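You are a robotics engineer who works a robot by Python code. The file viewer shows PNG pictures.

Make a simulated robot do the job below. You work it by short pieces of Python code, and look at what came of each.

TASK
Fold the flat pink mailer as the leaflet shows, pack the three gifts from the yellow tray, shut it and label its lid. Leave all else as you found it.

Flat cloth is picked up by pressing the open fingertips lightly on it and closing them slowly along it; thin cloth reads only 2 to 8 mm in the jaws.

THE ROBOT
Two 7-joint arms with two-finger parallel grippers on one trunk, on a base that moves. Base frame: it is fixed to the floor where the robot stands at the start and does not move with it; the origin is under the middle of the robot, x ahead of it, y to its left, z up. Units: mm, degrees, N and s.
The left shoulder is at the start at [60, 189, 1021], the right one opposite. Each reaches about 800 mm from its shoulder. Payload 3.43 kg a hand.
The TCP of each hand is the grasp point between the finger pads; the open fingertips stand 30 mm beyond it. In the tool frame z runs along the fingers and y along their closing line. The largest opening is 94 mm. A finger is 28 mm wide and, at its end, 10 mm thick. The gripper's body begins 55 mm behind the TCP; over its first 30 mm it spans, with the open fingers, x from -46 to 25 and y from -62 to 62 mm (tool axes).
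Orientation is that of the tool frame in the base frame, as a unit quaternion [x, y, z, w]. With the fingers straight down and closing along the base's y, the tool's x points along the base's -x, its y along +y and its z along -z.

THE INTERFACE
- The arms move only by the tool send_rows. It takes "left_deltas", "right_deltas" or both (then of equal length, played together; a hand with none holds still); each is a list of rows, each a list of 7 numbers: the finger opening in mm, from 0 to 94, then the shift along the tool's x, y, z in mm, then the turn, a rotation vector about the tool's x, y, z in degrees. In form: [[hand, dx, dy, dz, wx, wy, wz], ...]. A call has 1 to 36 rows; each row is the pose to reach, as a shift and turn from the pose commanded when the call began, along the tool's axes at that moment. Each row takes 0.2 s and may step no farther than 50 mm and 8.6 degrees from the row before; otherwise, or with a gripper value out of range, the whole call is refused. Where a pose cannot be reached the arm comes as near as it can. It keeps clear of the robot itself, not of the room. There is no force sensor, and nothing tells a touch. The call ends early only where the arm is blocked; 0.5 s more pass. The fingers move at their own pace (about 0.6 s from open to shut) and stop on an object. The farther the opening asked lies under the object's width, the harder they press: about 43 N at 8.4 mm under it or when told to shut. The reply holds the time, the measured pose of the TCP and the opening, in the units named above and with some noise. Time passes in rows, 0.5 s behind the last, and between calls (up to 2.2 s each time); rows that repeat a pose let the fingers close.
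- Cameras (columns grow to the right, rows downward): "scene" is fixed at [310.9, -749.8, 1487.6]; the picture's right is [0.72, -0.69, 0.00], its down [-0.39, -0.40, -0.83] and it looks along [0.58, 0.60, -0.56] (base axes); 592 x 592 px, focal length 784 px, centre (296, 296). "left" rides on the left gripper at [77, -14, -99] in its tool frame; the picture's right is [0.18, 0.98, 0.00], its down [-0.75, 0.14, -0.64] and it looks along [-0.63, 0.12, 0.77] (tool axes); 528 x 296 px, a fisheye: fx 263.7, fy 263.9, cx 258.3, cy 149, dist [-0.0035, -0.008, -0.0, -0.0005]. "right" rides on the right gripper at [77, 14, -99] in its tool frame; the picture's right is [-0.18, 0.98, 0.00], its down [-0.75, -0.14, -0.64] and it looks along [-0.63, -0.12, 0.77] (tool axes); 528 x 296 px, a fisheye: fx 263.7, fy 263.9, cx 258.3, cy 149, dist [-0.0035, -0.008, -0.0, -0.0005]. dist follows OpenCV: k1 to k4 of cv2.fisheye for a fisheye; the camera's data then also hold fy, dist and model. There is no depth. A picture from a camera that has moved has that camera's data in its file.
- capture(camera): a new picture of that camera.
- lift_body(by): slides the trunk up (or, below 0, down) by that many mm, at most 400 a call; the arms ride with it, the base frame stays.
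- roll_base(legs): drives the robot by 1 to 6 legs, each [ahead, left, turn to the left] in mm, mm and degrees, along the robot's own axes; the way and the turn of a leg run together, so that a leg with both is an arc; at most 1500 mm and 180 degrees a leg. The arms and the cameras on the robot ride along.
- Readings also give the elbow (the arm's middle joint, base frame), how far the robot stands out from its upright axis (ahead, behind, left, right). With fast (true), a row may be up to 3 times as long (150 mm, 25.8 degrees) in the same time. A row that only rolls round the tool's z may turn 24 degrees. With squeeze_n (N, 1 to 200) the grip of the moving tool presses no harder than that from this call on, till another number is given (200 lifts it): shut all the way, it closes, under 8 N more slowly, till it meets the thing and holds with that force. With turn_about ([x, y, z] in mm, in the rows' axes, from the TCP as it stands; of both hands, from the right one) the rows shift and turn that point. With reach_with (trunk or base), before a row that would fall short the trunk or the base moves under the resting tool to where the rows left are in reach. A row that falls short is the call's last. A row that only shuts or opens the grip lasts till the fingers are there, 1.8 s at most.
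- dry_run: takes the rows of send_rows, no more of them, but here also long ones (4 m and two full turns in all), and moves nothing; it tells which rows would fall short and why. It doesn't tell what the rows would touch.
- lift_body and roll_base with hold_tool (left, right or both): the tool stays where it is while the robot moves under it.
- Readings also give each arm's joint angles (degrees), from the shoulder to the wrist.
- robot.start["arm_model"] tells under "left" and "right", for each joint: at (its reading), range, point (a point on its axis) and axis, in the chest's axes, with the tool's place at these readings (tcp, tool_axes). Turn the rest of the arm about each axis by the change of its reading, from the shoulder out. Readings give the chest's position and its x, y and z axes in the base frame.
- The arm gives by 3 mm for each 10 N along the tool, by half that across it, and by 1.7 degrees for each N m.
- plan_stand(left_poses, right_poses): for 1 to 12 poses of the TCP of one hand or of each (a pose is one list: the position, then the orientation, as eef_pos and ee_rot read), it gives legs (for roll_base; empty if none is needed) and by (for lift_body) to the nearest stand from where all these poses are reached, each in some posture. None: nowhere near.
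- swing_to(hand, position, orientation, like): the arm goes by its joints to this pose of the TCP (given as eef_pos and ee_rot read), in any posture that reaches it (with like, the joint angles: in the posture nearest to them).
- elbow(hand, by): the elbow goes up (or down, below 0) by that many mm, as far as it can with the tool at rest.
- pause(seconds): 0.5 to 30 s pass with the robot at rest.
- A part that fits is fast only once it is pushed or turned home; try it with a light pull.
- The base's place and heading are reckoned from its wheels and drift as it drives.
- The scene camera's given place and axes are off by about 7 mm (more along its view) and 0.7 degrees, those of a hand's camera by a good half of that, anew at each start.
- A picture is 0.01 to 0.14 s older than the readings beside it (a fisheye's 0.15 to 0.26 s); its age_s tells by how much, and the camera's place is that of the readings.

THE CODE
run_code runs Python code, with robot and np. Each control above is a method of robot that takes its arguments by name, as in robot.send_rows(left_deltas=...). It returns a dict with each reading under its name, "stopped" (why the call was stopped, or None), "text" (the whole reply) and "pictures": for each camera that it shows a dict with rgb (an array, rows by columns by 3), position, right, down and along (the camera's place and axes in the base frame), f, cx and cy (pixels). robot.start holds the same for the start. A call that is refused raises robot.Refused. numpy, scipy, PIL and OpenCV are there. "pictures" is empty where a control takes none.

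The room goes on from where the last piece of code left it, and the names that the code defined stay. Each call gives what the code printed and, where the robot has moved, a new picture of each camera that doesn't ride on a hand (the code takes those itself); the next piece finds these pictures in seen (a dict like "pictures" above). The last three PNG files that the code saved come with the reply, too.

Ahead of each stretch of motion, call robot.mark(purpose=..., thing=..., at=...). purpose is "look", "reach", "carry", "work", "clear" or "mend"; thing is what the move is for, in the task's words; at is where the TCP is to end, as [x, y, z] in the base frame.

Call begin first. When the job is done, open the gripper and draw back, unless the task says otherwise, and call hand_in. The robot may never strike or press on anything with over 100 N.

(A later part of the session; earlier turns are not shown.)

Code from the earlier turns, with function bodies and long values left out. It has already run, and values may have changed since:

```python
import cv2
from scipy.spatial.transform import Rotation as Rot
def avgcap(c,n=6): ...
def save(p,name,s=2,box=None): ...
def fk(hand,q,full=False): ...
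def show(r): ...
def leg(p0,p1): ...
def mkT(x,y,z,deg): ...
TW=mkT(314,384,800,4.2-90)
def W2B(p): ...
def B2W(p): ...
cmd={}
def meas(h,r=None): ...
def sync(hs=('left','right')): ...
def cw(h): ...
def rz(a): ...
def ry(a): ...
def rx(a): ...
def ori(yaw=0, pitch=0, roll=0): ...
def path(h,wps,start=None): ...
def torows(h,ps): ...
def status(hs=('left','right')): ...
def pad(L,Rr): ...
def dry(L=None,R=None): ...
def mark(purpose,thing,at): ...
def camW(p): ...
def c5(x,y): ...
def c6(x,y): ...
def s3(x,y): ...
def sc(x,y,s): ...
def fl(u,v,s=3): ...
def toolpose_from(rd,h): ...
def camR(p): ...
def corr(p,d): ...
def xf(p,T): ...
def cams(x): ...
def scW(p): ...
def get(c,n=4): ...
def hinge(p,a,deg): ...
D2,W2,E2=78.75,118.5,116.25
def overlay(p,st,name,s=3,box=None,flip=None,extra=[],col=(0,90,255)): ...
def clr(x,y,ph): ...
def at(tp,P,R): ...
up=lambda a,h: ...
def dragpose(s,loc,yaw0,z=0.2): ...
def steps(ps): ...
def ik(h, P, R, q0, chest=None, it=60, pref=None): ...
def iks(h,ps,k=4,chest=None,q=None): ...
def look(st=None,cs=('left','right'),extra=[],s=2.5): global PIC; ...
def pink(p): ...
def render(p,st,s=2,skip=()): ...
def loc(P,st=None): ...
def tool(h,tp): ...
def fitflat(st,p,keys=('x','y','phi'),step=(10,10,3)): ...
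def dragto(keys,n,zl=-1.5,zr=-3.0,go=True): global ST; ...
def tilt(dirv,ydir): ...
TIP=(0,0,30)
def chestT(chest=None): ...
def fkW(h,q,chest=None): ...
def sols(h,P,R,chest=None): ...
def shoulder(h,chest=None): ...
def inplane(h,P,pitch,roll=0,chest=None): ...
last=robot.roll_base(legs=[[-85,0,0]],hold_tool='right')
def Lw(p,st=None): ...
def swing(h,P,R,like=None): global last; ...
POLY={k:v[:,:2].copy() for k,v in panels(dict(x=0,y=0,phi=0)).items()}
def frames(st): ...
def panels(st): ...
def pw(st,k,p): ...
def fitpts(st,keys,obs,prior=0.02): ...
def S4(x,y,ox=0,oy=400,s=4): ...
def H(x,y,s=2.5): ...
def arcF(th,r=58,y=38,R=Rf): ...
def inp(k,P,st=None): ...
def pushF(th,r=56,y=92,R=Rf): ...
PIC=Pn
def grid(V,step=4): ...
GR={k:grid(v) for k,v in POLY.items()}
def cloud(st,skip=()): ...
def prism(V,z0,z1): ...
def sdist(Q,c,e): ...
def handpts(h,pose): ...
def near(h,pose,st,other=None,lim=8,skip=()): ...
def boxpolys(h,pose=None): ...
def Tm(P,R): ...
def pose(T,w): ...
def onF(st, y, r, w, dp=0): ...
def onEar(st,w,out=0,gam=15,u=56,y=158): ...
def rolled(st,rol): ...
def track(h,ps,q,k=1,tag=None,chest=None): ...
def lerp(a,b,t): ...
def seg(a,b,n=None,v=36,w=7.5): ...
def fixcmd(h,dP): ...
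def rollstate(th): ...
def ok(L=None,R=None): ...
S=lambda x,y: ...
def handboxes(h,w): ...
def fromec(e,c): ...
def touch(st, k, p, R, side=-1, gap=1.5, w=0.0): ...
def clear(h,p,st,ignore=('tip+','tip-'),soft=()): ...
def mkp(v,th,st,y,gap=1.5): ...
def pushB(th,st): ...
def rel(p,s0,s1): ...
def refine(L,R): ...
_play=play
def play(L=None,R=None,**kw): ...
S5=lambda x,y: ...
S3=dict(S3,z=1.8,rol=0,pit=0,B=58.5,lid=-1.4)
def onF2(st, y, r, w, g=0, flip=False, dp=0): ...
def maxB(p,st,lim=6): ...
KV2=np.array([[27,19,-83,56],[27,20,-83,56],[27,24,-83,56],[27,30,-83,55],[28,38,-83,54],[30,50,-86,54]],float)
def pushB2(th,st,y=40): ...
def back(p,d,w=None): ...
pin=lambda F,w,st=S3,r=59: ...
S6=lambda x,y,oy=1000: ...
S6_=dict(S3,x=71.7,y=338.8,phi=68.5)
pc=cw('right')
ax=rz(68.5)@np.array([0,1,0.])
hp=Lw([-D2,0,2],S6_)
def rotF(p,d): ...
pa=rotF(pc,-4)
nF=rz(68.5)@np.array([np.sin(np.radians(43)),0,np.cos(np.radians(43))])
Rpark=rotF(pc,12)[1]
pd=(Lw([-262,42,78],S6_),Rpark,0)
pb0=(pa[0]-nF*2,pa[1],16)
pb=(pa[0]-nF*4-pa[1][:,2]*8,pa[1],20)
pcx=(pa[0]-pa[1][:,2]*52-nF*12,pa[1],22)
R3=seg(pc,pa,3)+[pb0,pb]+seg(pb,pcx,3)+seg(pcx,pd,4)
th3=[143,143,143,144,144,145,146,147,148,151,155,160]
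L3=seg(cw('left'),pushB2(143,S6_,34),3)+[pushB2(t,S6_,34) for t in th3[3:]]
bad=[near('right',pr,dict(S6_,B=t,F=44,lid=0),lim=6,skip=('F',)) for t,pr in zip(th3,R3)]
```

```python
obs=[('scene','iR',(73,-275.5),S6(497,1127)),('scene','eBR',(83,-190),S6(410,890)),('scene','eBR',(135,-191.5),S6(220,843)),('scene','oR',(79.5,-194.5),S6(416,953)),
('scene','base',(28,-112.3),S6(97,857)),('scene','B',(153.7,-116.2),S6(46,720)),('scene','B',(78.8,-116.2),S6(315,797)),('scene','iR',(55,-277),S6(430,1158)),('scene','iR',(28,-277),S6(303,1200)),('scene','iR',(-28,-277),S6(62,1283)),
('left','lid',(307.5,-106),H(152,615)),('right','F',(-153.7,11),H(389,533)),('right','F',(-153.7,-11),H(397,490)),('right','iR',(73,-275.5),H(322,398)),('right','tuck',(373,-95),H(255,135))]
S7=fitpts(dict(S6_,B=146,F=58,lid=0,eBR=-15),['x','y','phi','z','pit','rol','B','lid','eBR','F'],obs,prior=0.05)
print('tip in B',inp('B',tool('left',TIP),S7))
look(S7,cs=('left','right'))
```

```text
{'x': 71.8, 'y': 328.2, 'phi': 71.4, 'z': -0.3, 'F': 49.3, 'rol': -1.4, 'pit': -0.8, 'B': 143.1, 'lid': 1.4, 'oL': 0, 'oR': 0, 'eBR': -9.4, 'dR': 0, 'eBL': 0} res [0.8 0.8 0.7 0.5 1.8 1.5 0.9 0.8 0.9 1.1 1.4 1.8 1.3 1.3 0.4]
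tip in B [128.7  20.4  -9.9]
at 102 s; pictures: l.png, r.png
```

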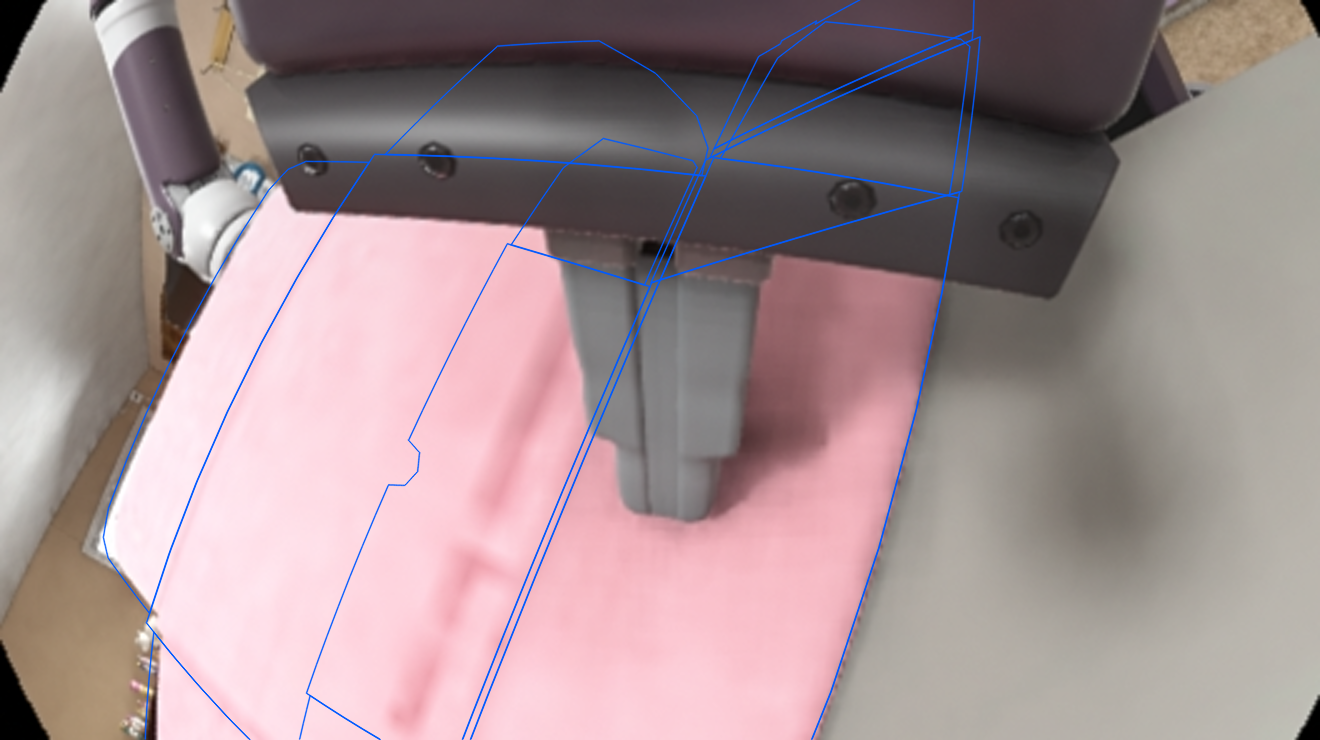

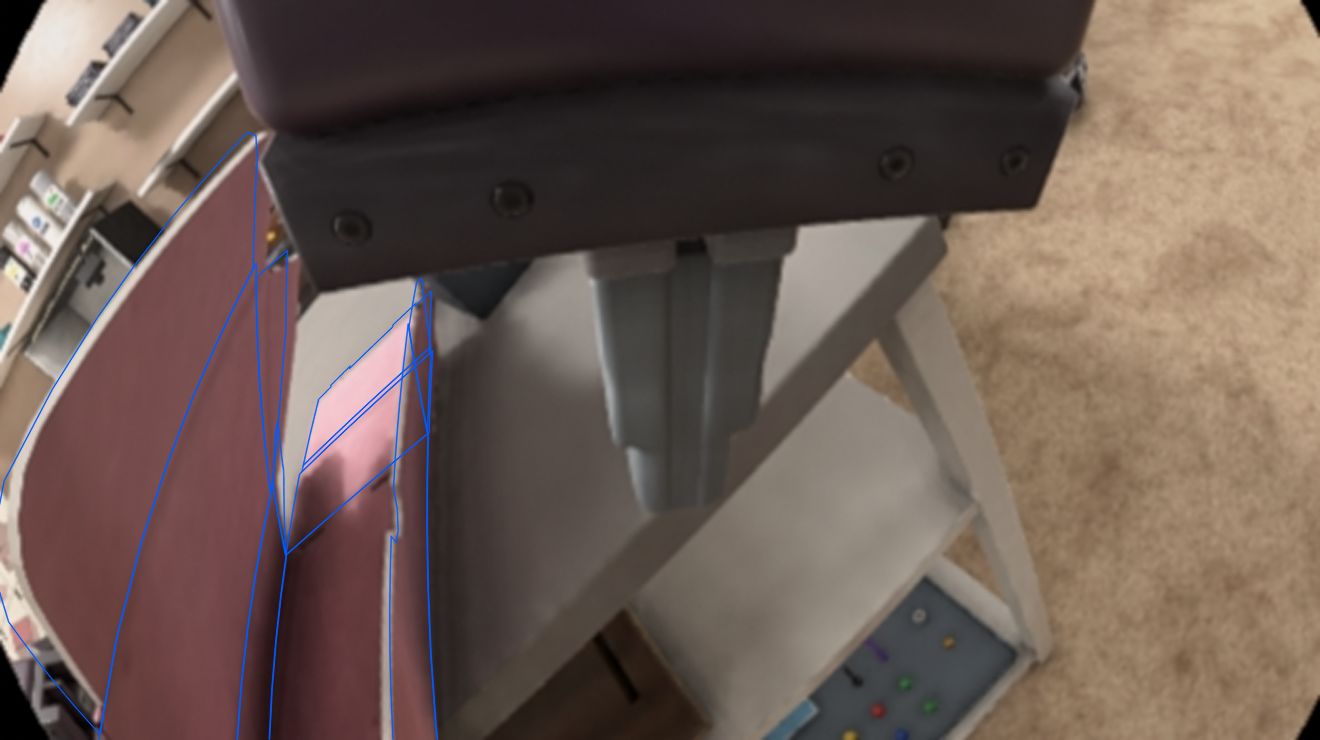

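```python
def rx(a): return Rot.from_euler('x',a,degrees=True).as_matrix()
def lean(s,g,pitch=0,roll=0,phi=0):
    # s=+1 left / -1 right: the hand's top leans outward by g; pitch: top leans toward the robot
    return rz(phi)@rx(-s*g)@ori(0,pitch,0)@rz(roll)
print(-lean(1,30)[:,2],lean(1,0)[:,0],lean(1,0,0,90)[:,0])
def ikp(h,P,R,chest):
    best=None
    for j5 in(-70,0,70):
        for j7 in(-90,0,90):
            q,e=ik(h,P,R,np.array([0,25,25,90,j5,35,j7],float),chest,30)
            if q[5]>0 and(best is None or e<best[1]-0.05): best=(q,e)
            if best and best[1]<0.2: return best
    return best or (q,-1)
import time; t0=time.time()
for ch in ([-463,495,225],[-400,495,225],[-400,495,300],[-350,495,260]):
    print(ch); st=dict(x=95,y=495,phi=0,z=1.8,F=66,B=62)
    K={'wing under':((0,262,20),lean(1,45)),'wing up':((0,125,120),lean(1,45)),'roll58':((0,105,78),lean(1,45)),'rolled':((0,115,30),lean(1,0)),
       'eB0':((115,178,30),lean(1,35)),'eB135':((45,65,55),lean(1,30)),'eF0':((-110,178,35),lean(1,20)),'eF135':((-45,65,55),lean(1,20)),'C1':((0,145,62),lean(1,0,0,90))}
    for k,(p,R) in K.items():
        q,e=ikp('left',at(TIP,Lw(p,st),R),R,ch); print('  ',k,q.round().astype(int).tolist(),round(e,1))
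    for g in (0,25):
        p=onF2(st,45,59,0,g,True); q,e=ikp('left',p[0],p[1],ch); print('   pinF',g,q.round().astype(int).tolist(),round(e,1))
print(time.time()-t0)
```

```text
[-0.   0.5  0.9] [-1.  0.  0.] [-0.  1.  0.]
[-463, 495, 225]
   wing under [26, 61, -12, 91, 46, 55, -52] 62.4
   wing up [11, 47, -12, 99, 52, 55, -40] 50.1
   roll58 [10, 53, -12, 97, 53, 55, -42] 35.7
   rolled [-7, 41, 19, 66, 0, 54, 8] 0.0
   eB0 [12, 70, -12, 66, 39, 55, -29] 62.3
   eB135 [1, 60, -12, 78, 36, 55, -19] 18.0
   eF0 [12, 24, 22, 98, 29, 43, -33] 0.0
   eF135 [-4, 32, 19, 82, 27, 49, -13] 0.0
   C1 [-3, 51, -10, 84, 0, 55, -85] 0.4
   pinF 0 [-23, 11, 37, 101, -51, 13, -17] 0.0
   pinF 25 [-8, -3, 62, 89, 78, 21, -158] 0.0
[-400, 495, 225]
   wing under [29, 57, -12, 103, 46, 55, -59] 46.8
   wing up [13, 40, -12, 112, 52, 55, -46] 36.8
   roll58 [11, 47, -12, 110, 55, 55, -49] 20.6
   rolled [-8, 30, 20, 86, 0, 44, 9] 0.0
   eB0 [13, 63, -12, 80, 40, 55, -35] 39.1
   eB135 [1, 38, 18, 75, 38, 55, -23] 0.0
   eF0 [14, 16, 23, 113, 34, 37, -41] 0.0
   eF135 [-5, 22, 20, 99, 32, 41, -18] 0.0
   C1 [-4, 27, 19, 87, 0, 48, -84] 0.0
   pinF 0 [-29, -5, 51, 106, -62, 13, -1] 0.0
   pinF 25 [-11, -18, 70, 99, 89, 19, -167] 0.0
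[-400, 495, 300]
   wing under [30, 69, -12, 95, 46, 55, -63] 32.9
   wing up [14, 52, -12, 108, 55, 55, -53] 17.4
   roll58 [12, 59, -12, 105, 57, 55, -56] 4.5
   rolled [-8, 38, 24, 83, 0, 35, 9] 0.0
   eB0 [14, 74, -12, 72, 41, 55, -37] 27.4
   eB135 [1, 45, 24, 71, 42, 49, -30] 0.0
   eF0 [14, 24, 33, 106, 44, 29, -53] 0.0
   eF135 [-5, 29, 27, 96, 40, 32, -28] 0.0
   C1 [-4, 34, 23, 86, 0, 38, -84] 0.0
   pinF 0 [-29, -6, 77, 86, -80, 12, 18] 0.0
   pinF 25 [-11, 24, 36, 119, 143, 33, 135] 0.0
[-350, 495, 260]
   wing under [33, 60, -12, 108, 45, 55, -66] 26.9
   wing up [16, 41, -12, 120, 54, 55, -55] 16.7
   roll58 [14, 48, -10, 117, 57, 55, -59] 0.6
   rolled [-9, 27, 23, 98, 0, 32, 11] 0.0
   eB0 [15, 64, -12, 87, 42, 55, -41] 15.6
   eB135 [1, 32, 24, 87, 44, 46, -33] 0.0
   eF0 [16, 13, 30, 120, 44, 29, -56] 0.0
   eF135 [-5, 19, 25, 110, 41, 31, -30] 0.0
   C1 [-5, 23, 21, 100, 0, 36, -84] 0.0
   pinF 0 [-35, -16, 70, 103, -77, 14, 21] 0.0
   pinF 25 [-14, 14, 33, 134, 147, 35, 133] 0.0
14.62243103981018
at 102 s; pictures: none, as the robot has not moved
```

```python
st=dict(x=48,y=495,phi=0,z=1.8,F=66,B=62)
for ch in ([-463,495,225],[-463,495,310],[-430,495,330]):
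    print(ch)
    K={'wing under':((-66,262,-15),lean(1,45,15)),'wing up':((-10,125,120),lean(1,45,22)),'roll58':((0,105,78),lean(1,45,22)),'roll58b':((0,105,78),lean(1,35,15)),'rolled':((0,115,30),lean(1,0)),
       'eB0':((115,178,30),lean(1,30,25)),'eB0b':((115,178,30),lean(1,35,35)),'eB135':((45,65,55),lean(1,25,20)),'eF0':((-110,178,35),lean(1,20)),'eF135':((-45,65,55),lean(1,20)),'C1':((0,145,62),lean(1,0,0,90)),'base':((0,15,0),lean(1,0,0,90))}
    for k,(p,R) in K.items():
        q,e=ikp('left',at(TIP,Lw(p,st),R),R,ch); print('  ',k,q.round().astype(int).tolist(),round(e,1))
    for F in (70,85):
      for g in (0,-20):
        p=onF2(dict(st,F=F),-45,59,0,g,True); q,e=ikp('right',p[0],p[1],ch); print('   R pinF',F,g,q.round().astype(int).tolist(),round(e,1))
```

```text
[-463, 495, 225]
   wing under [38, 48, 9, 103, 59, 55, -81] 0.0
   wing up [16, 16, 25, 104, 73, 50, -63] 0.0
   roll58 [13, 21, 30, 100, 80, 47, -70] 0.0
   roll58b [9, 21, 25, 96, 60, 42, -51] 0.0
   rolled [-8, 33, 20, 81, 0, 46, 9] 0.0
   eB0 [14, 43, 17, 77, 61, 37, -54] 0.1
   eB0b [15, 36, 31, 78, 87, 36, -77] 0.0
   eB135 [-2, 35, 6, 102, 60, 25, -45] 0.0
   eF0 [14, 18, 22, 110, 32, 39, -39] 0.0
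   eF135 [-4, 24, 20, 95, 30, 42, -17] 0.0
   C1 [-4, 29, 18, 82, 0, 50, -85] 0.0
   base [-19, 40, 21, 72, 0, 47, -69] 0.0
   R pinF 70 0 [-28, 5, 43, 101, -35, 16, 149] 0.0
   R pinF 70 -20 [-16, -3, 55, 98, 69, 16, 36] 0.0
   R pinF 85 0 [-24, 23, 22, 100, -4, 32, 115] 0.0
   R pinF 85 -20 [-14, 20, 24, 103, 41, 29, 66] 0.0
[-463, 495, 310]
   wing under [38, 50, 36, 77, 61, 54, -83] 0.0
   wing up [16, 25, 34, 98, 83, 47, -79] 0.0
   roll58 [13, 30, 39, 91, 90, 46, -83] 0.0
   roll58b [9, 29, 35, 89, 72, 38, -65] 0.0
   rolled [-8, 42, 24, 78, 0, 36, 9] 0.0
   eB0 [14, 47, 35, 60, 67, 35, -61] 0.0
   eB0b [15, 46, 37, 68, 96, 36, -88] 0.0
   eB135 [-2, 29, 43, 76, 69, 23, -54] 0.0
   eF0 [14, 27, 33, 102, 43, 29, -52] 0.0
   eF135 [-4, 33, 27, 91, 38, 33, -27] 0.0
   C1 [-4, 37, 23, 81, 0, 39, -85] 0.0
   base [-19, 49, 24, 68, 0, 39, -69] 0.0
   R pinF 70 0 [-28, 28, 30, 109, -118, 10, -126] 0.0
   R pinF 70 -20 [-16, -3, 82, 76, 83, 15, 21] 0.1
   R pinF 85 0 [-24, 32, 28, 95, -5, 20, 117] 0.0
   R pinF 85 -20 [-14, 27, 38, 93, 56, 23, 49] 0.0
[-430, 495, 330]
   wing under [41, 50, 38, 80, 62, 52, -90] 0.0
   wing up [18, 23, 38, 102, 89, 47, -88] 0.0
   roll58 [14, 29, 42, 96, 95, 46, -93] 0.0
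   roll58b [9, 26, 41, 93, 79, 36, -76] 0.0
   rolled [-8, 39, 27, 86, 0, 29, 10] 0.0
   eB0 [14, 43, 41, 64, 75, 34, -72] 0.0
   eB0b [16, 44, 41, 73, 104, 38, -100] 0.0
   eB135 [-3, 22, 55, 75, 80, 22, -65] 0.0
   eF0 [15, 24, 41, 104, 51, 25, -62] 0.0
   eF135 [-5, 30, 32, 96, 46, 28, -36] 0.0
   C1 [-4, 35, 25, 89, 0, 31, -84] 0.0
   base [-21, 47, 27, 75, 0, 31, -67] 0.0
   R pinF 70 0 [-31, 25, 39, 109, -136, 14, -105] 0.0
   R pinF 70 -20 [-18, -4, 84, 82, 113, 15, -8] 0.0
   R pinF 85 0 [-26, 31, 31, 100, -9, 14, 123] 0.0
   R pinF 85 -20 [-15, 21, 50, 92, 67, 20, 38] 0.0
at 102 s; pictures: none, as the robot has not moved
```

```python
S8=dict(S7,z=1.8,rol=0,pit=0,F=52,eBR=0,lid=0); SG=dict(x=48,y=495,phi=0,z=1.8,F=85,B=62,lid=-1.5)
p=pushB2(143,S8,30); print(inp('B',p[0]+p[1]@TIP,dict(S8,B=143)), p[0],meas('left')[0])
for y in (-35,-55,-70):
  for g in (0,10):
    out=[]; q=np.array(last['right_joint angles'])
    for s in (dict(S8,F=52),dict(S8,F=66),lerp(dict(S8,F=66),SG,.33),lerp(dict(S8,F=66),SG,.66),SG):
        p=onF2(s,y,59,0,g,True); q,e=ik('right',p[0],p[1],q); out.append(f'{q[4]:.0f},{q[5]:.0f},{q[6]:.0f} e{e:.0f}')
    s=dict(SG,eFL=135); pl=touch(s,'eFL',(-D2-45,E2+58),lean(1,28))
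    print(y,g,' | '.join(out),maxB(onF2(S8,y,59,24,g,True),S8),'::',near('left',pl,s,p,lim=8,skip=('eFL',)))
```

```text
[129.9  16.7  -8. ] [ 65.8 398.   56.6] [ 63.1 400.5  56.1]
-35 0 47,55,-40 e8 | 31,51,-22 e0 | 32,29,5 e0 | 9,20,65 e0 | -4,31,117 e0 140 :: body/hand:15
-35 10 56,49,-46 e0 | 40,39,-30 e0 | 34,14,6 e0 | -23,20,101 e0 | -18,39,132 e0 140 :: body/hand:10
-55 0 47,55,-37 e15 | 30,55,-20 e0 | 30,31,7 e0 | 10,22,61 e0 | -4,30,114 e0 140 :: 
-55 10 53,51,-42 e0 | 37,42,-27 e0 | 30,17,8 e0 | -21,20,95 e0 | -18,38,131 e0 140 :: body/hand:16
-70 0 46,55,-36 e20 | 30,55,-19 e4 | 29,33,7 e0 | 11,22,58 e0 | -3,29,112 e0 140 :: 
-70 10 52,53,-39 e0 | 36,44,-24 e0 | 28,19,9 e0 | -19,20,92 e0 | -19,37,129 e0 140 ::
at 102 s; pictures: none, as the robot has not moved
```

```python
pinR=lambda st,w: onF2(st,-55,59,w,8,True)
KV2[:,3]=[54,54,52,50,48.5,50]
p1=pinR(S8,24); pre=back(p1,48)
R1=path('right',[(*pre,5),(*p1,3)])
L1=seg(cw('left'),pushB2(142,S8,33),2)+[pushB2(139,S8,33),pushB2(136,S8,33)]
bad=[near('right',p,dict(S8,B=(143 if i<3 else 136),lid=1.5),lim=5) for i,p in enumerate(R1)]; print(bad,len(R1))
iks('right',R1,2)
if not any(bad) and ok(L1,R1):
    mark('reach','front wall of the mailer',p1[0]); play(L1,R1); look(dict(S8,B=136),cs=('left','right'))
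```

```text
['', '', '', '', '', '', '', ''] 8
right 1 [ -9. 137.  81.] [ 37.  30.  21.  90.  48.  51. -50.] 0.0
right 3 [ 45. 163.  84.] [ 31.  36.  20.  80.  48.  55. -43.] 0.0
right 5 [ 77. 185.  73.] [ 27.  47.   7.  82.  50.  55. -41.] 0.0
right 7 [ 87. 202.  48.] [ 25.  44.  20.  72.  51.  53. -41.] 0.0
['right hand out of reach, approached as far as the arm can: row 5 (row 5: joint 6 at its end (1 is at the shoulder); short by 4.0 mm and 0.0 degrees)', "left joints allow a turn about the tool's z of: [140.0, -230.0]", "right joints allow a turn about the tool's z of: [210.0, -130.0]"]
left at [ 65.7 403.5  61.6] err [ 1.2 -1.   2.4] rot err [-0.   0.1  0.1] w 0.0 q [-12.3, 32.3, 47.3, 59.9, -98.5, -50.8, -46.4]
right at [ 66.2 174.7  82.6] err [-21.  -26.9  34.3] rot err [-0.4  0.3  0.1] w 24.2 q [28.5, 40.7, 15.4, 78.2, 48.2, 56.1, -40.5]
chest [-462.8  494.1  229.7] t 103.9
at 104 s; pictures: scene, l.png, r.png
```

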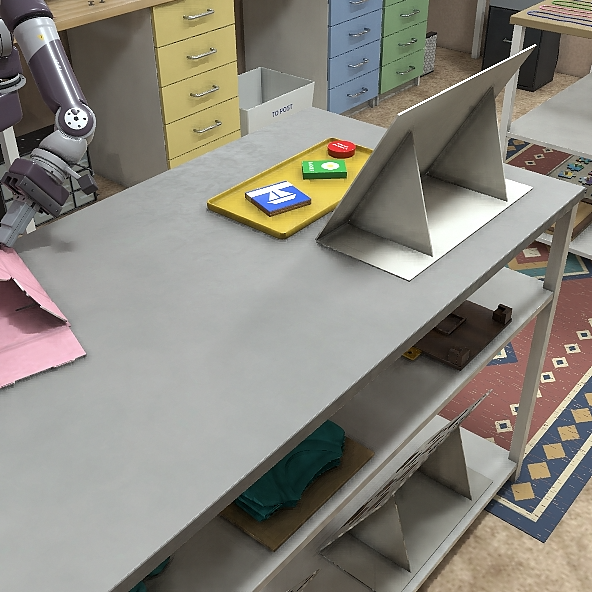

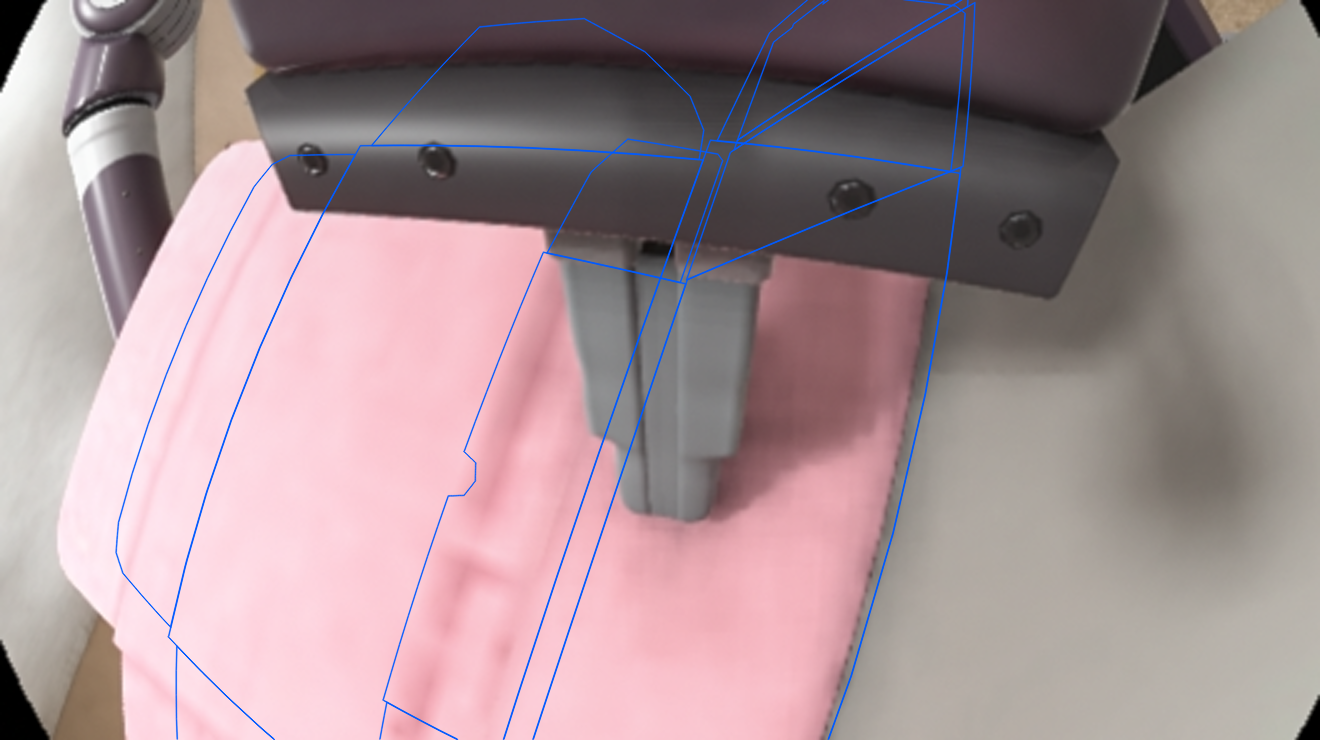

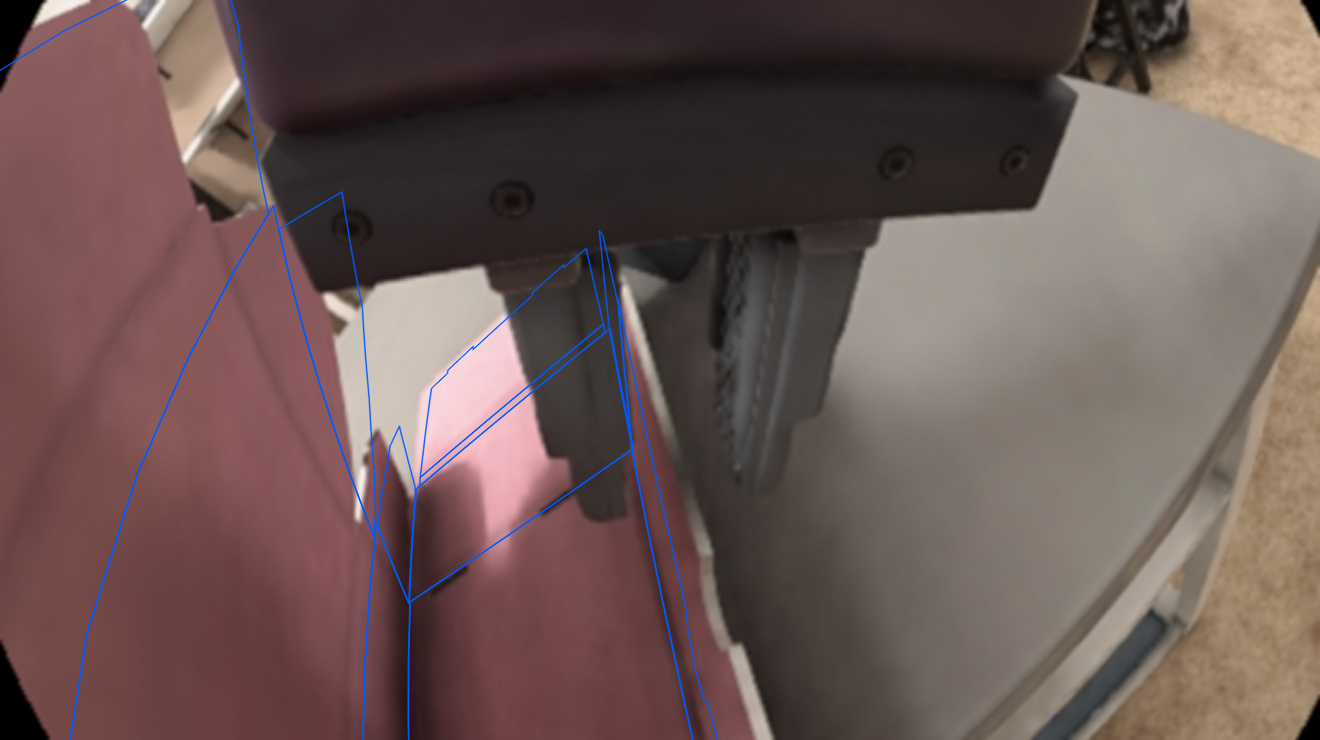

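```python
sync(['right']); cmd['right']=(cmd['right'][0],cmd['right'][1],24.)
_play0=_play
def _play(L=None,R=None,quiet=False,**kw):
    global last
    L,R,n=pad(L,R); nc=int(np.ceil(n/36)); m=int(np.ceil(n/nc))
    for i in range(0,n,m):
        a=dict(kw)
        if L: a['left_deltas']=torows('left',L[i:i+m])
        if R: a['right_deltas']=torows('right',R[i:i+m])
        last=robot.send_rows(**a)
        for h,ps in(('left',L),('right',R)):
            if ps:
                P,Rm,w=ps[min(i+m,n)-1]; cmd[h]=(W2B(P),TW[:3,:3]@Rm,w)
        if last['stopped'] or 'out of reach' in last['text']:
            print('STOPPED',last['text']); status(); sync([h for h,ps in(('left',L),('right',R)) if ps]); return False
    extra=[l for l in last['text'].split('\n') if not l.startswith(('time','left_','right_','trunk travel','robot x','stands out','chest','left joints','right joints'))]
    if extra: print(extra)
    if not quiet: status()
    return True
obs=[('scene','iR',(73,-275.5),(86.3,353.5)),('scene','oR',(79.5,-194.5),(70.5,325.5)),
('left','lid',(307.5,-106),H(115,640)),('right','F',(-153.7,11),H(738,648)),('right','F',(-153.7,-11),H(705,553)),('right','iR',(73,-275.5),H(423,395)),('right','lid',(307.5,-106),H(205,210)),
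('right','base',(55,-112.3),H(433,592)),('right','base',(28,-112.3),H(467,568)),('right','base',(-28,-112.3),H(542,513)),('right','base',(-55,-112.3),H(572,492)),('right','B',(153.7,-112),H(358,520))]
S9=fitpts(dict(S8,B=132,F=48),['x','y','phi','B','lid','F'],obs,prior=0.05)
print('tip in B',inp('B',tool('left',TIP),S9),'R tcp in F',inp('F',meas('right')[0],S9))
look(S9,cs=('right',))
```

```text
{'x': 74.2, 'y': 322.7, 'phi': 73.8, 'z': 1.8, 'F': 49.3, 'rol': 0, 'pit': 0, 'B': 129.7, 'lid': -0.0, 'oL': 0, 'oR': 0, 'eBR': 0, 'dR': 0, 'eBL': 0} res [2.8 1.  1.2 1.  1.4 1.3 0.6 0.8 0.8 1.1 8.3 2.9]
tip in B [128.6  20.1  -7.4] R tcp in F [-182.8  -33.6    3. ]
at 104 s; pictures: r.png
```

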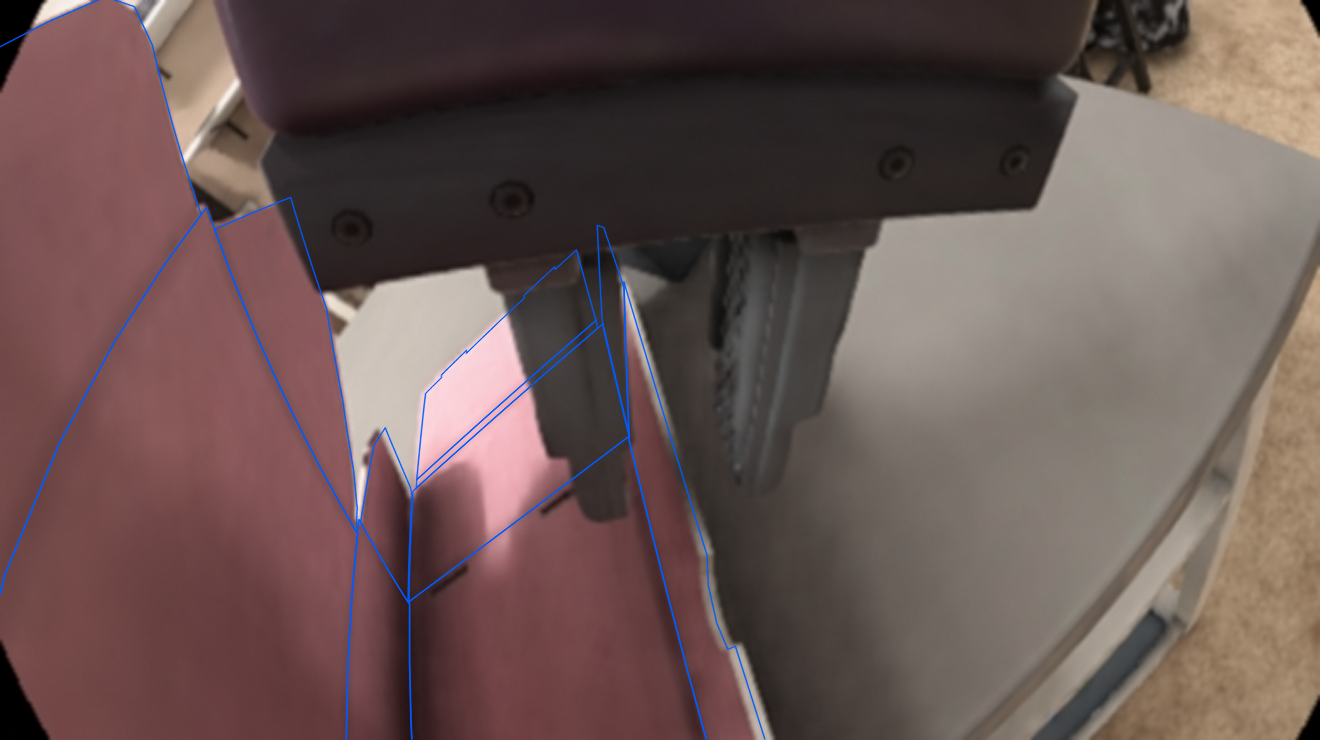

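```python
pinR=lambda st,w: onF2(st,-48,59,w,9,True)
p1=pinR(dict(S9,F=54),24)
R1=path('right',[(*p1,3)])
ths=[126,118,108,97,86,76,67,60,55]
L2=[pushB2(max(t,58),S9,33) if t>=58 else mkp(KV2[0],t,S9,33) for t in ths]
R2=[pinR(dict(S9,F=f),0) for f in np.interp(ths,[60,115,126],[72,56,54])]
print([near('right',p,S9,lim=4) for p in R1]); iks('right',R1+R2,3)
print([near('left',p,dict(S9,B=t),lim=4,skip=('B',)) for p,t in zip(L2,ths)])
if ok(None,R1):
    mark('reach','front wall of the mailer',p1[0])
    if play(None,R1+[(p1[0],p1[1],0)]):
        mark('clear','back wall of the mailer',L2[-1][0]); play(L2,R2); S10=dict(S9,B=60,F=72); look(S10,cs=('scene','right'))
```

```text
['', '', '']
right 2 [ 89. 200.  50.] [ 24.  42.  23.  69.  49.  53. -40.] 0.0
right 5 [ 90. 204.  52.] [ 22.  40.  24.  70.  45.  50. -36.] 0.0
right 8 [ 92. 212.  56.] [ 18.  38.  23.  72.  34.  44. -26.] 0.0
right 11 [ 93. 216.  58.] [ 15.  37.  22.  72.  27.  42. -19.] 0.0
['', '', '', '', '', '', '', '', '']
left at [ 66.1 403.8  61.1] err [ 1.5 -0.7  1.9] rot err [-0.   0.1  0.1] w 0.0 q [-12.3, 32.3, 47.3, 59.9, -98.5, -50.8, -46.4]
right at [ 87.1 200.4  50.3] err [-1.5 -0.   0.8] rot err [0.1 0.  0.2] w 7.0 q [24.1, 44.9, 16.4, 75.3, 49.7, 51.7, -41.6]
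chest [-462.6  494.1  229.7] t 105.4
left at [ 81.  469.2  47.5] err [-0.7 -0.3  0.2] rot err [ 0.2 -0.2 -0.3] w 0.0 q [-1.1, 39.4, 51.1, 54.3, -90.5, -66.8, -59.7]
right at [ 94.1 216.8  60. ] err [0.9 0.6 2.1] rot err [ 0.1 -0.1 -0.2] w 6.9 q [15.3, 40.8, 13.8, 78.9, 28.3, 40.6, -19.9]
chest [-462.2  494.5  229.7] t 107.7
at 108 s; pictures: scene, s.png, r.png
```

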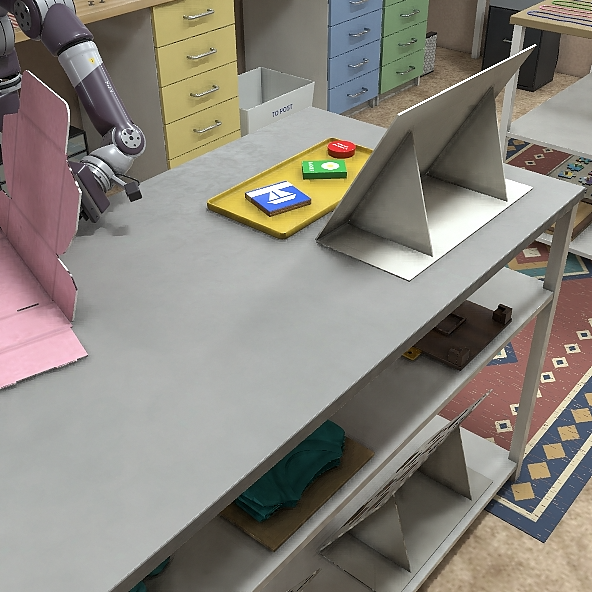

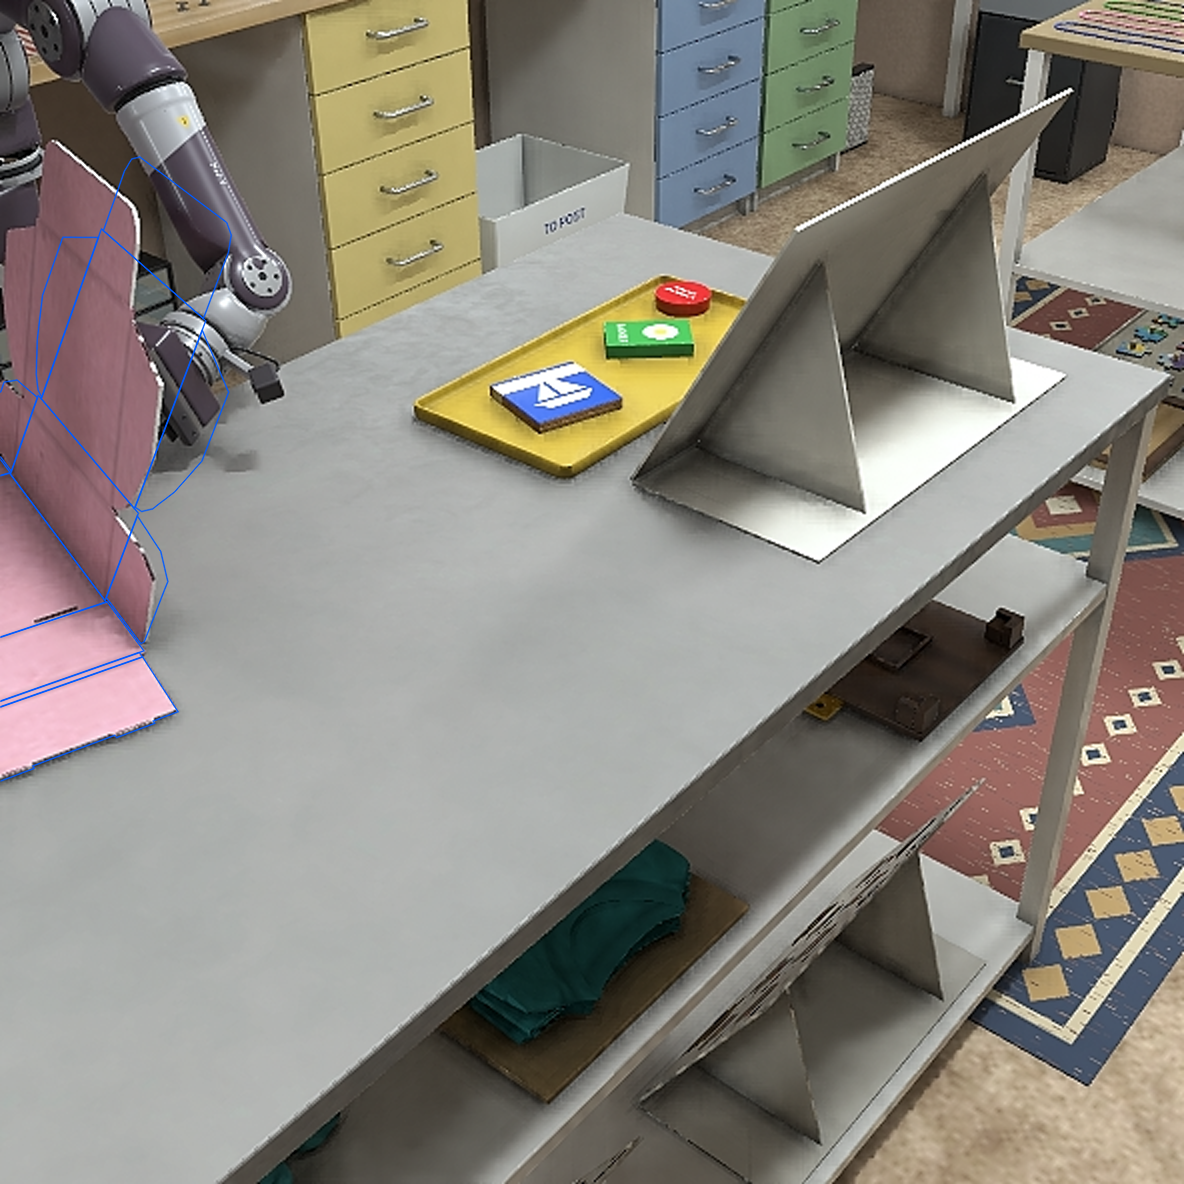

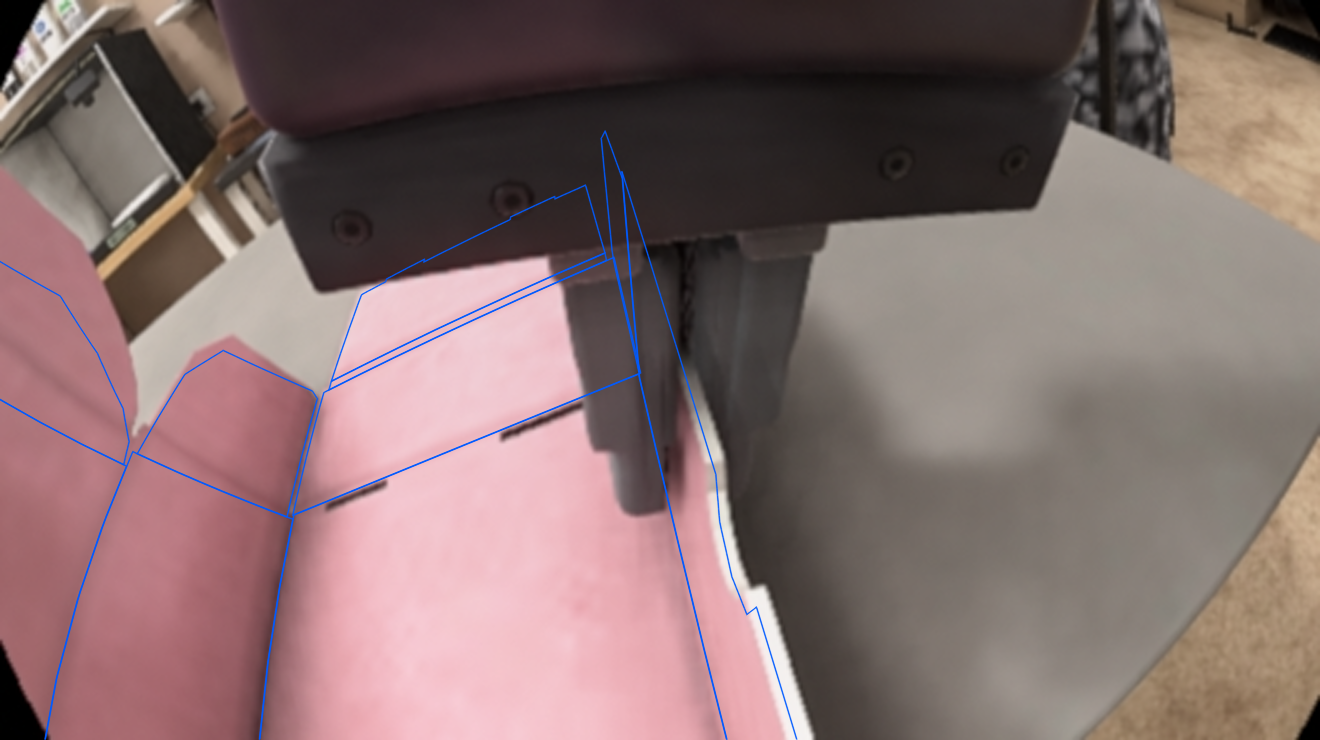

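```python
S2x=lambda x,y:((x+0.5)/2-.5,(y+0.5)/2-.5)
obs=[('scene','iR',(73,-275.5),S2x(175,711)),('scene','base',(55,-112.3),S2x(77,608)),('scene','base',(28,-112.3),S2x(35,621)),('scene','tuck',(374,94),S2x(52,141)),('scene','dL',(278,175),S2x(7,229)),('scene','dR',(278,-175),S2x(160,385)),
('scene','B',(153.7,-110),S2x(113,510)),('scene','lid',(307.5,104),S2x(36,226)),('scene','lid',(307.5,-105),S2x(133,318)),
('right','F',(-153.7,11),H(758,588)),('right','iR',(73,-275.5),H(359,295)),('right','eBR',(135,-191.5),H(233,336)),('right','B',(153.7,-112),H(138,428)),
('right','base',(55,-112.3),H(326,508)),('right','base',(28,-112.3),H(386,484)),('right','base',(-28,-112.3),H(501,438))]
S10=fitpts(dict(S9,B=77,F=72),['x','y','phi','B','lid','F','eBR'],obs,prior=0.05)
print('R tcp in F',inp('F',meas('right')[0],S10), near('left',meas('left'),S10,lim=30))
look(S10,cs=('scene','left'))
```

```text
{'x': 76.8, 'y': 322.7, 'phi': 73.9, 'z': 1.8, 'F': 70.7, 'rol': 0, 'pit': 0, 'B': 75.2, 'lid': -1.8, 'oL': 0, 'oR': 0, 'eBR': -3.4, 'dR': 0, 'eBL': 0} res [2.8 1.3 2.1 2.  0.9 2.9 0.9 3.9 4.9 0.3 1.  1.5 0.7 1.9 2.2 1.9]
R tcp in F [-139.7  -46.     2.1] tip+/B:17 tip-/B:22 tip-/table:26 body/table:13
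at 108 s; pictures: s.png, l.png
```

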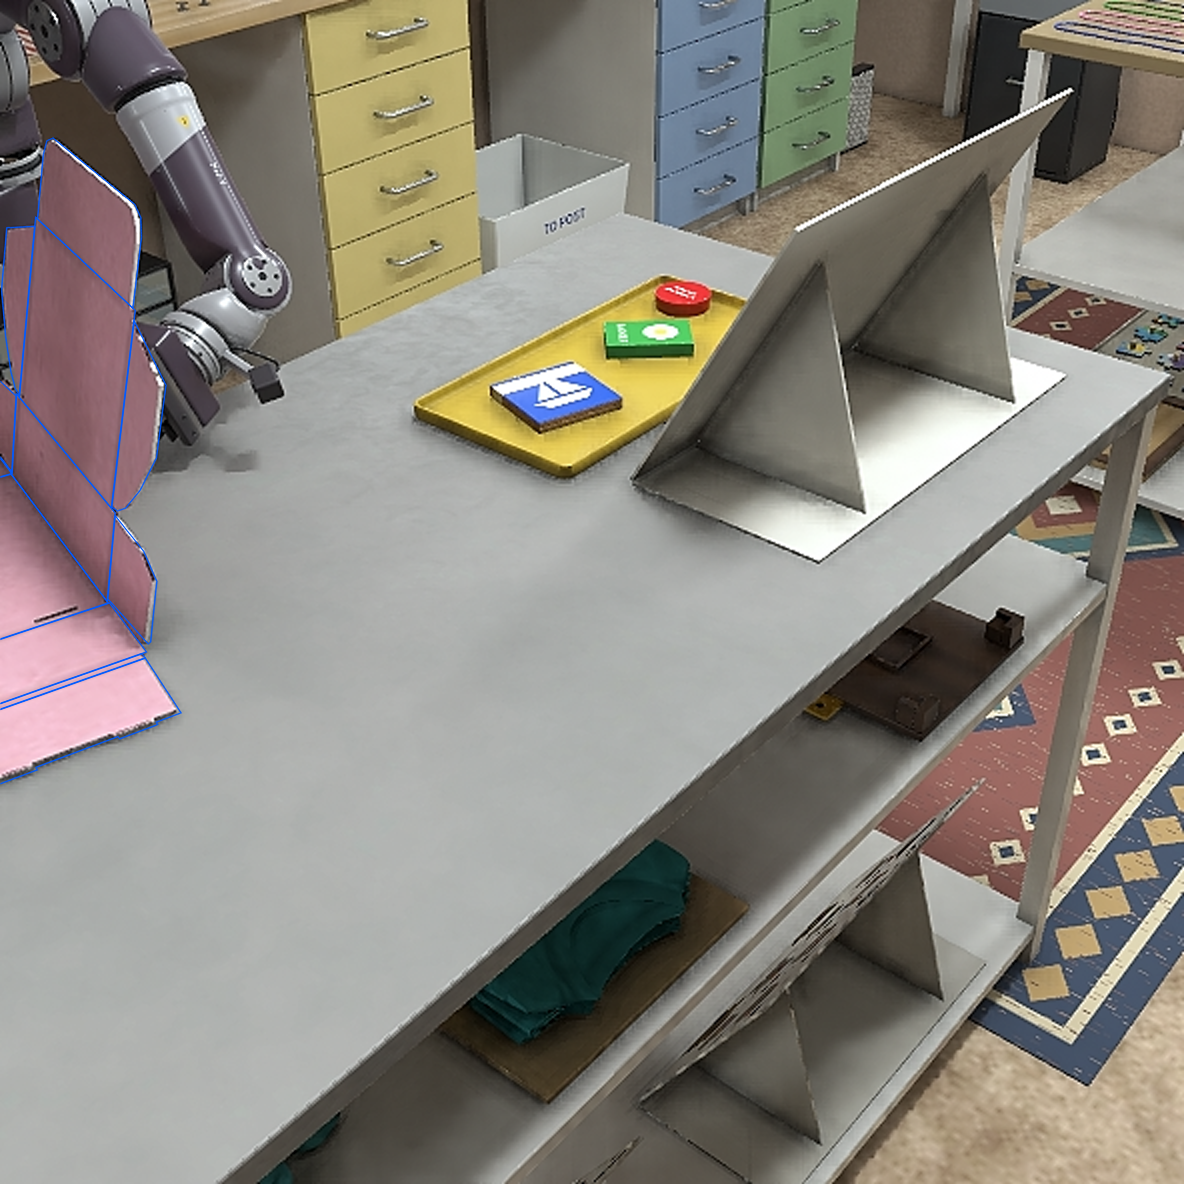

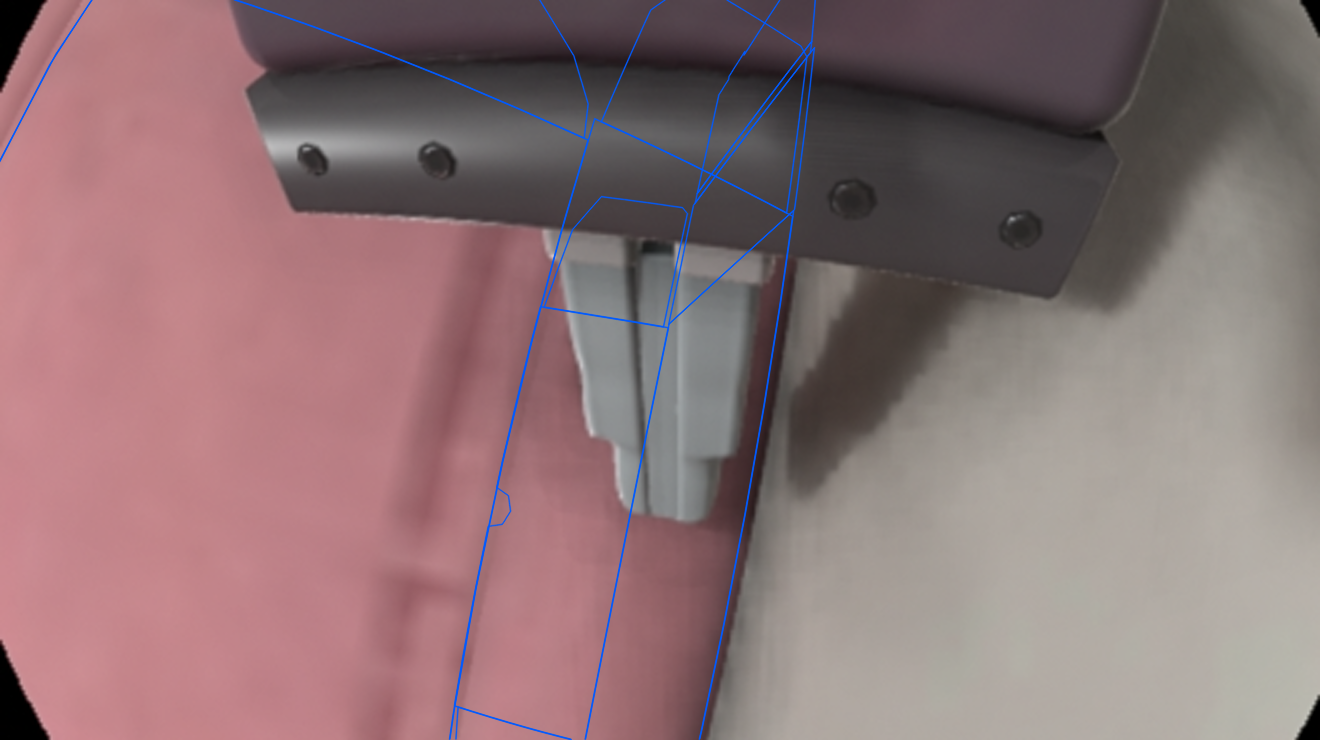

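```python
print({k:len(v) for k,v in GR.items()})
def dense(k,step=2.5):
    V=np.array(POLY[k],float); out=[]
    for a,b in zip(V,np.roll(V,-1,0)): out+=list(np.linspace(a,b,max(2,int(np.linalg.norm(b-a)/step)),endpoint=False))
    xs=np.arange(V[:,0].min(),V[:,0].max(),step); ys=np.arange(V[:,1].min(),V[:,1].max(),step); Vf=V.astype(np.float32)
    out+=[(x,y) for x in xs for y in ys if cv2.pointPolygonTest(Vf,(float(x),float(y)),False)>0]
    return np.c_[np.array(out),np.zeros(len(out))]
DN={k:dense(k) for k in POLY}
def contact(h,st,k,p,R,w=0.,side=-1,gap=1.3,tp=TIP):
    T=frames(st)[k]; n=T[:3,2]*side; X=T[:3,:3]@np.array([*p,0.])+T[:3,3]; Q=DN[k]@T[:3,:3].T+T[:3,3]; HB=handboxes(h,w)
    d=60.
    for i in range(30):
        P=X+n*d-R@np.array(tp,float); Qt=(Q-P)@R
        m=min(sdist(Qt,*HB[b]).min() for b in('tip+','tip-','fin+','fin-'))-gap
        d-=m
        if m<0.05: break
    return (P,R,w)
def earpt(k,r,u): return ((D2+r)*(1 if k[1]=='B' else -1),(E2+u)*(1 if k[2]=='L' else -1))
SA=dict(x=75,y=470,phi=25,z=1.8,F=86,B=77,lid=-1.5)
pr=pinR(SA,0); print(ikp('right',pr[0],pr[1],None))
for k in('eBL','eFL'):
  for eps in(0,45,90,135):
    res=[]; s=dict(SA,**{k:eps}); 
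    if k=='eBL' and eps>0: s['B']=84
    for g in(20,30,40):
      for pt in(-10,0,10):
        for ro in(0,45,90):
            R=lean(1,g,pt,ro,SA['phi']); p=contact('left',s,k,earpt(k,42,54),R)
            c=clear('left',p,s,ignore=('tip+','tip-','fin+','fin-')); o=near('left',p,None,pr,lim=12)
            if not o: res.append((round(c),g,pt,ro,p))
    res.sort(key=lambda a:-a[0]); o=[]
    for c,g,pt,ro,p in res[:6]:
        q,e=ik('left',p[0],p[1],np.array([0,25,25,90,50,35,-50-ro],float),it=25); o.append(f'{c} ({g},{pt},{ro}) {q[4]:.0f},{q[5]:.0f},{q[6]:.0f} e{e:.0f}')
    print(k,eps,' | '.join(o))
```

```text
{'base': 2792, 'F': 1418, 'B': 1427, 'lid': 2513, 'tuck': 1189, 'eFL': 446, 'eBL': 454, 'oL': 994, 'sL': 234, 'iL': 948, 'dL': 651, 'eFR': 440, 'eBR': 450, 'oR': 994, 'sR': 234, 'iR': 947, 'dR': 639}
(array([-17. ,  27.4,  22.2,  90.3, -14.3,  35.5,  92. ]), np.float64(0.003563150772692846))
eBL 0 22 (40,0,45) 57,49,-78 e0 | 22 (40,10,45) 71,39,-91 e0 | 19 (40,10,90) 73,39,-138 e0 | 18 (40,0,90) 57,49,-124 e0 | 17 (40,-10,90) 51,55,-119 e13 | 15 (40,-10,45) 51,55,-74 e14
eBL 45 34 (40,10,45) 84,36,-104 e0 | 34 (40,10,90) 83,36,-148 e0 | 30 (40,10,0) 83,36,-58 e0 | 26 (30,10,0) 67,27,-41 e0 | 24 (40,0,90) 64,45,-131 e0 | 23 (30,10,45) 68,27,-86 e0
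eBL 90 36 (40,10,45) 91,33,-106 e0 | 35 (20,10,0) 39,19,-4 e0 | 35 (30,10,0) 73,23,-40 e0 | 35 (30,10,45) 73,23,-86 e0 | 35 (40,10,0) 91,33,-61 e0 | 30 (20,10,45) 40,19,-51 e0
eBL 135 30 (20,10,0) 32,20,7 e0 | 28 (30,10,0) 69,22,-31 e0 | 26 (40,10,0) 92,30,-55 e0 | 23 (20,10,90) 32,20,-83 e0 | 21 (30,10,90) 69,22,-121 e0 | 20 (40,10,90) 92,30,-145 e0
eFL 0 38 (20,0,0) 57,21,-24 e0 | 37 (20,0,90) 57,21,-113 e0 | 37 (30,0,0) 82,28,-54 e0 | 36 (20,-10,45) 45,33,-59 e0 | 36 (20,0,45) 57,20,-68 e0 | 36 (20,10,0) 85,10,-46 e0
eFL 45 41 (20,0,0) 47,25,-16 e0 | 40 (20,0,90) 46,25,-105 e0 | 40 (30,0,0) 70,30,-44 e0 | 39 (20,-10,0) 38,38,-9 e0 | 39 (20,-10,45) 37,39,-54 e0 | 39 (20,0,45) 46,25,-60 e0
eFL 90 43 (20,0,0) 39,28,-4 e0 | 42 (20,0,90) 40,28,-95 e0 | 41 (20,-10,0) 34,42,-1 e0 | 41 (20,-10,45) 34,42,-47 e0 | 41 (20,0,45) 40,28,-50 e0 | 41 (20,10,0) 54,13,-15 e0
eFL 135 40 (20,-10,90) 34,42,-85 e0 | 40 (40,0,0) 84,35,-50 e0 | 39 (30,-10,0) 51,41,-16 e0 | 39 (30,0,90) 65,28,-117 e0 | 38 (30,-10,90) 52,41,-106 e0 | 38 (40,-10,0) 67,45,-36 e0
at 108 s; pictures: none, as the robot has not moved
```

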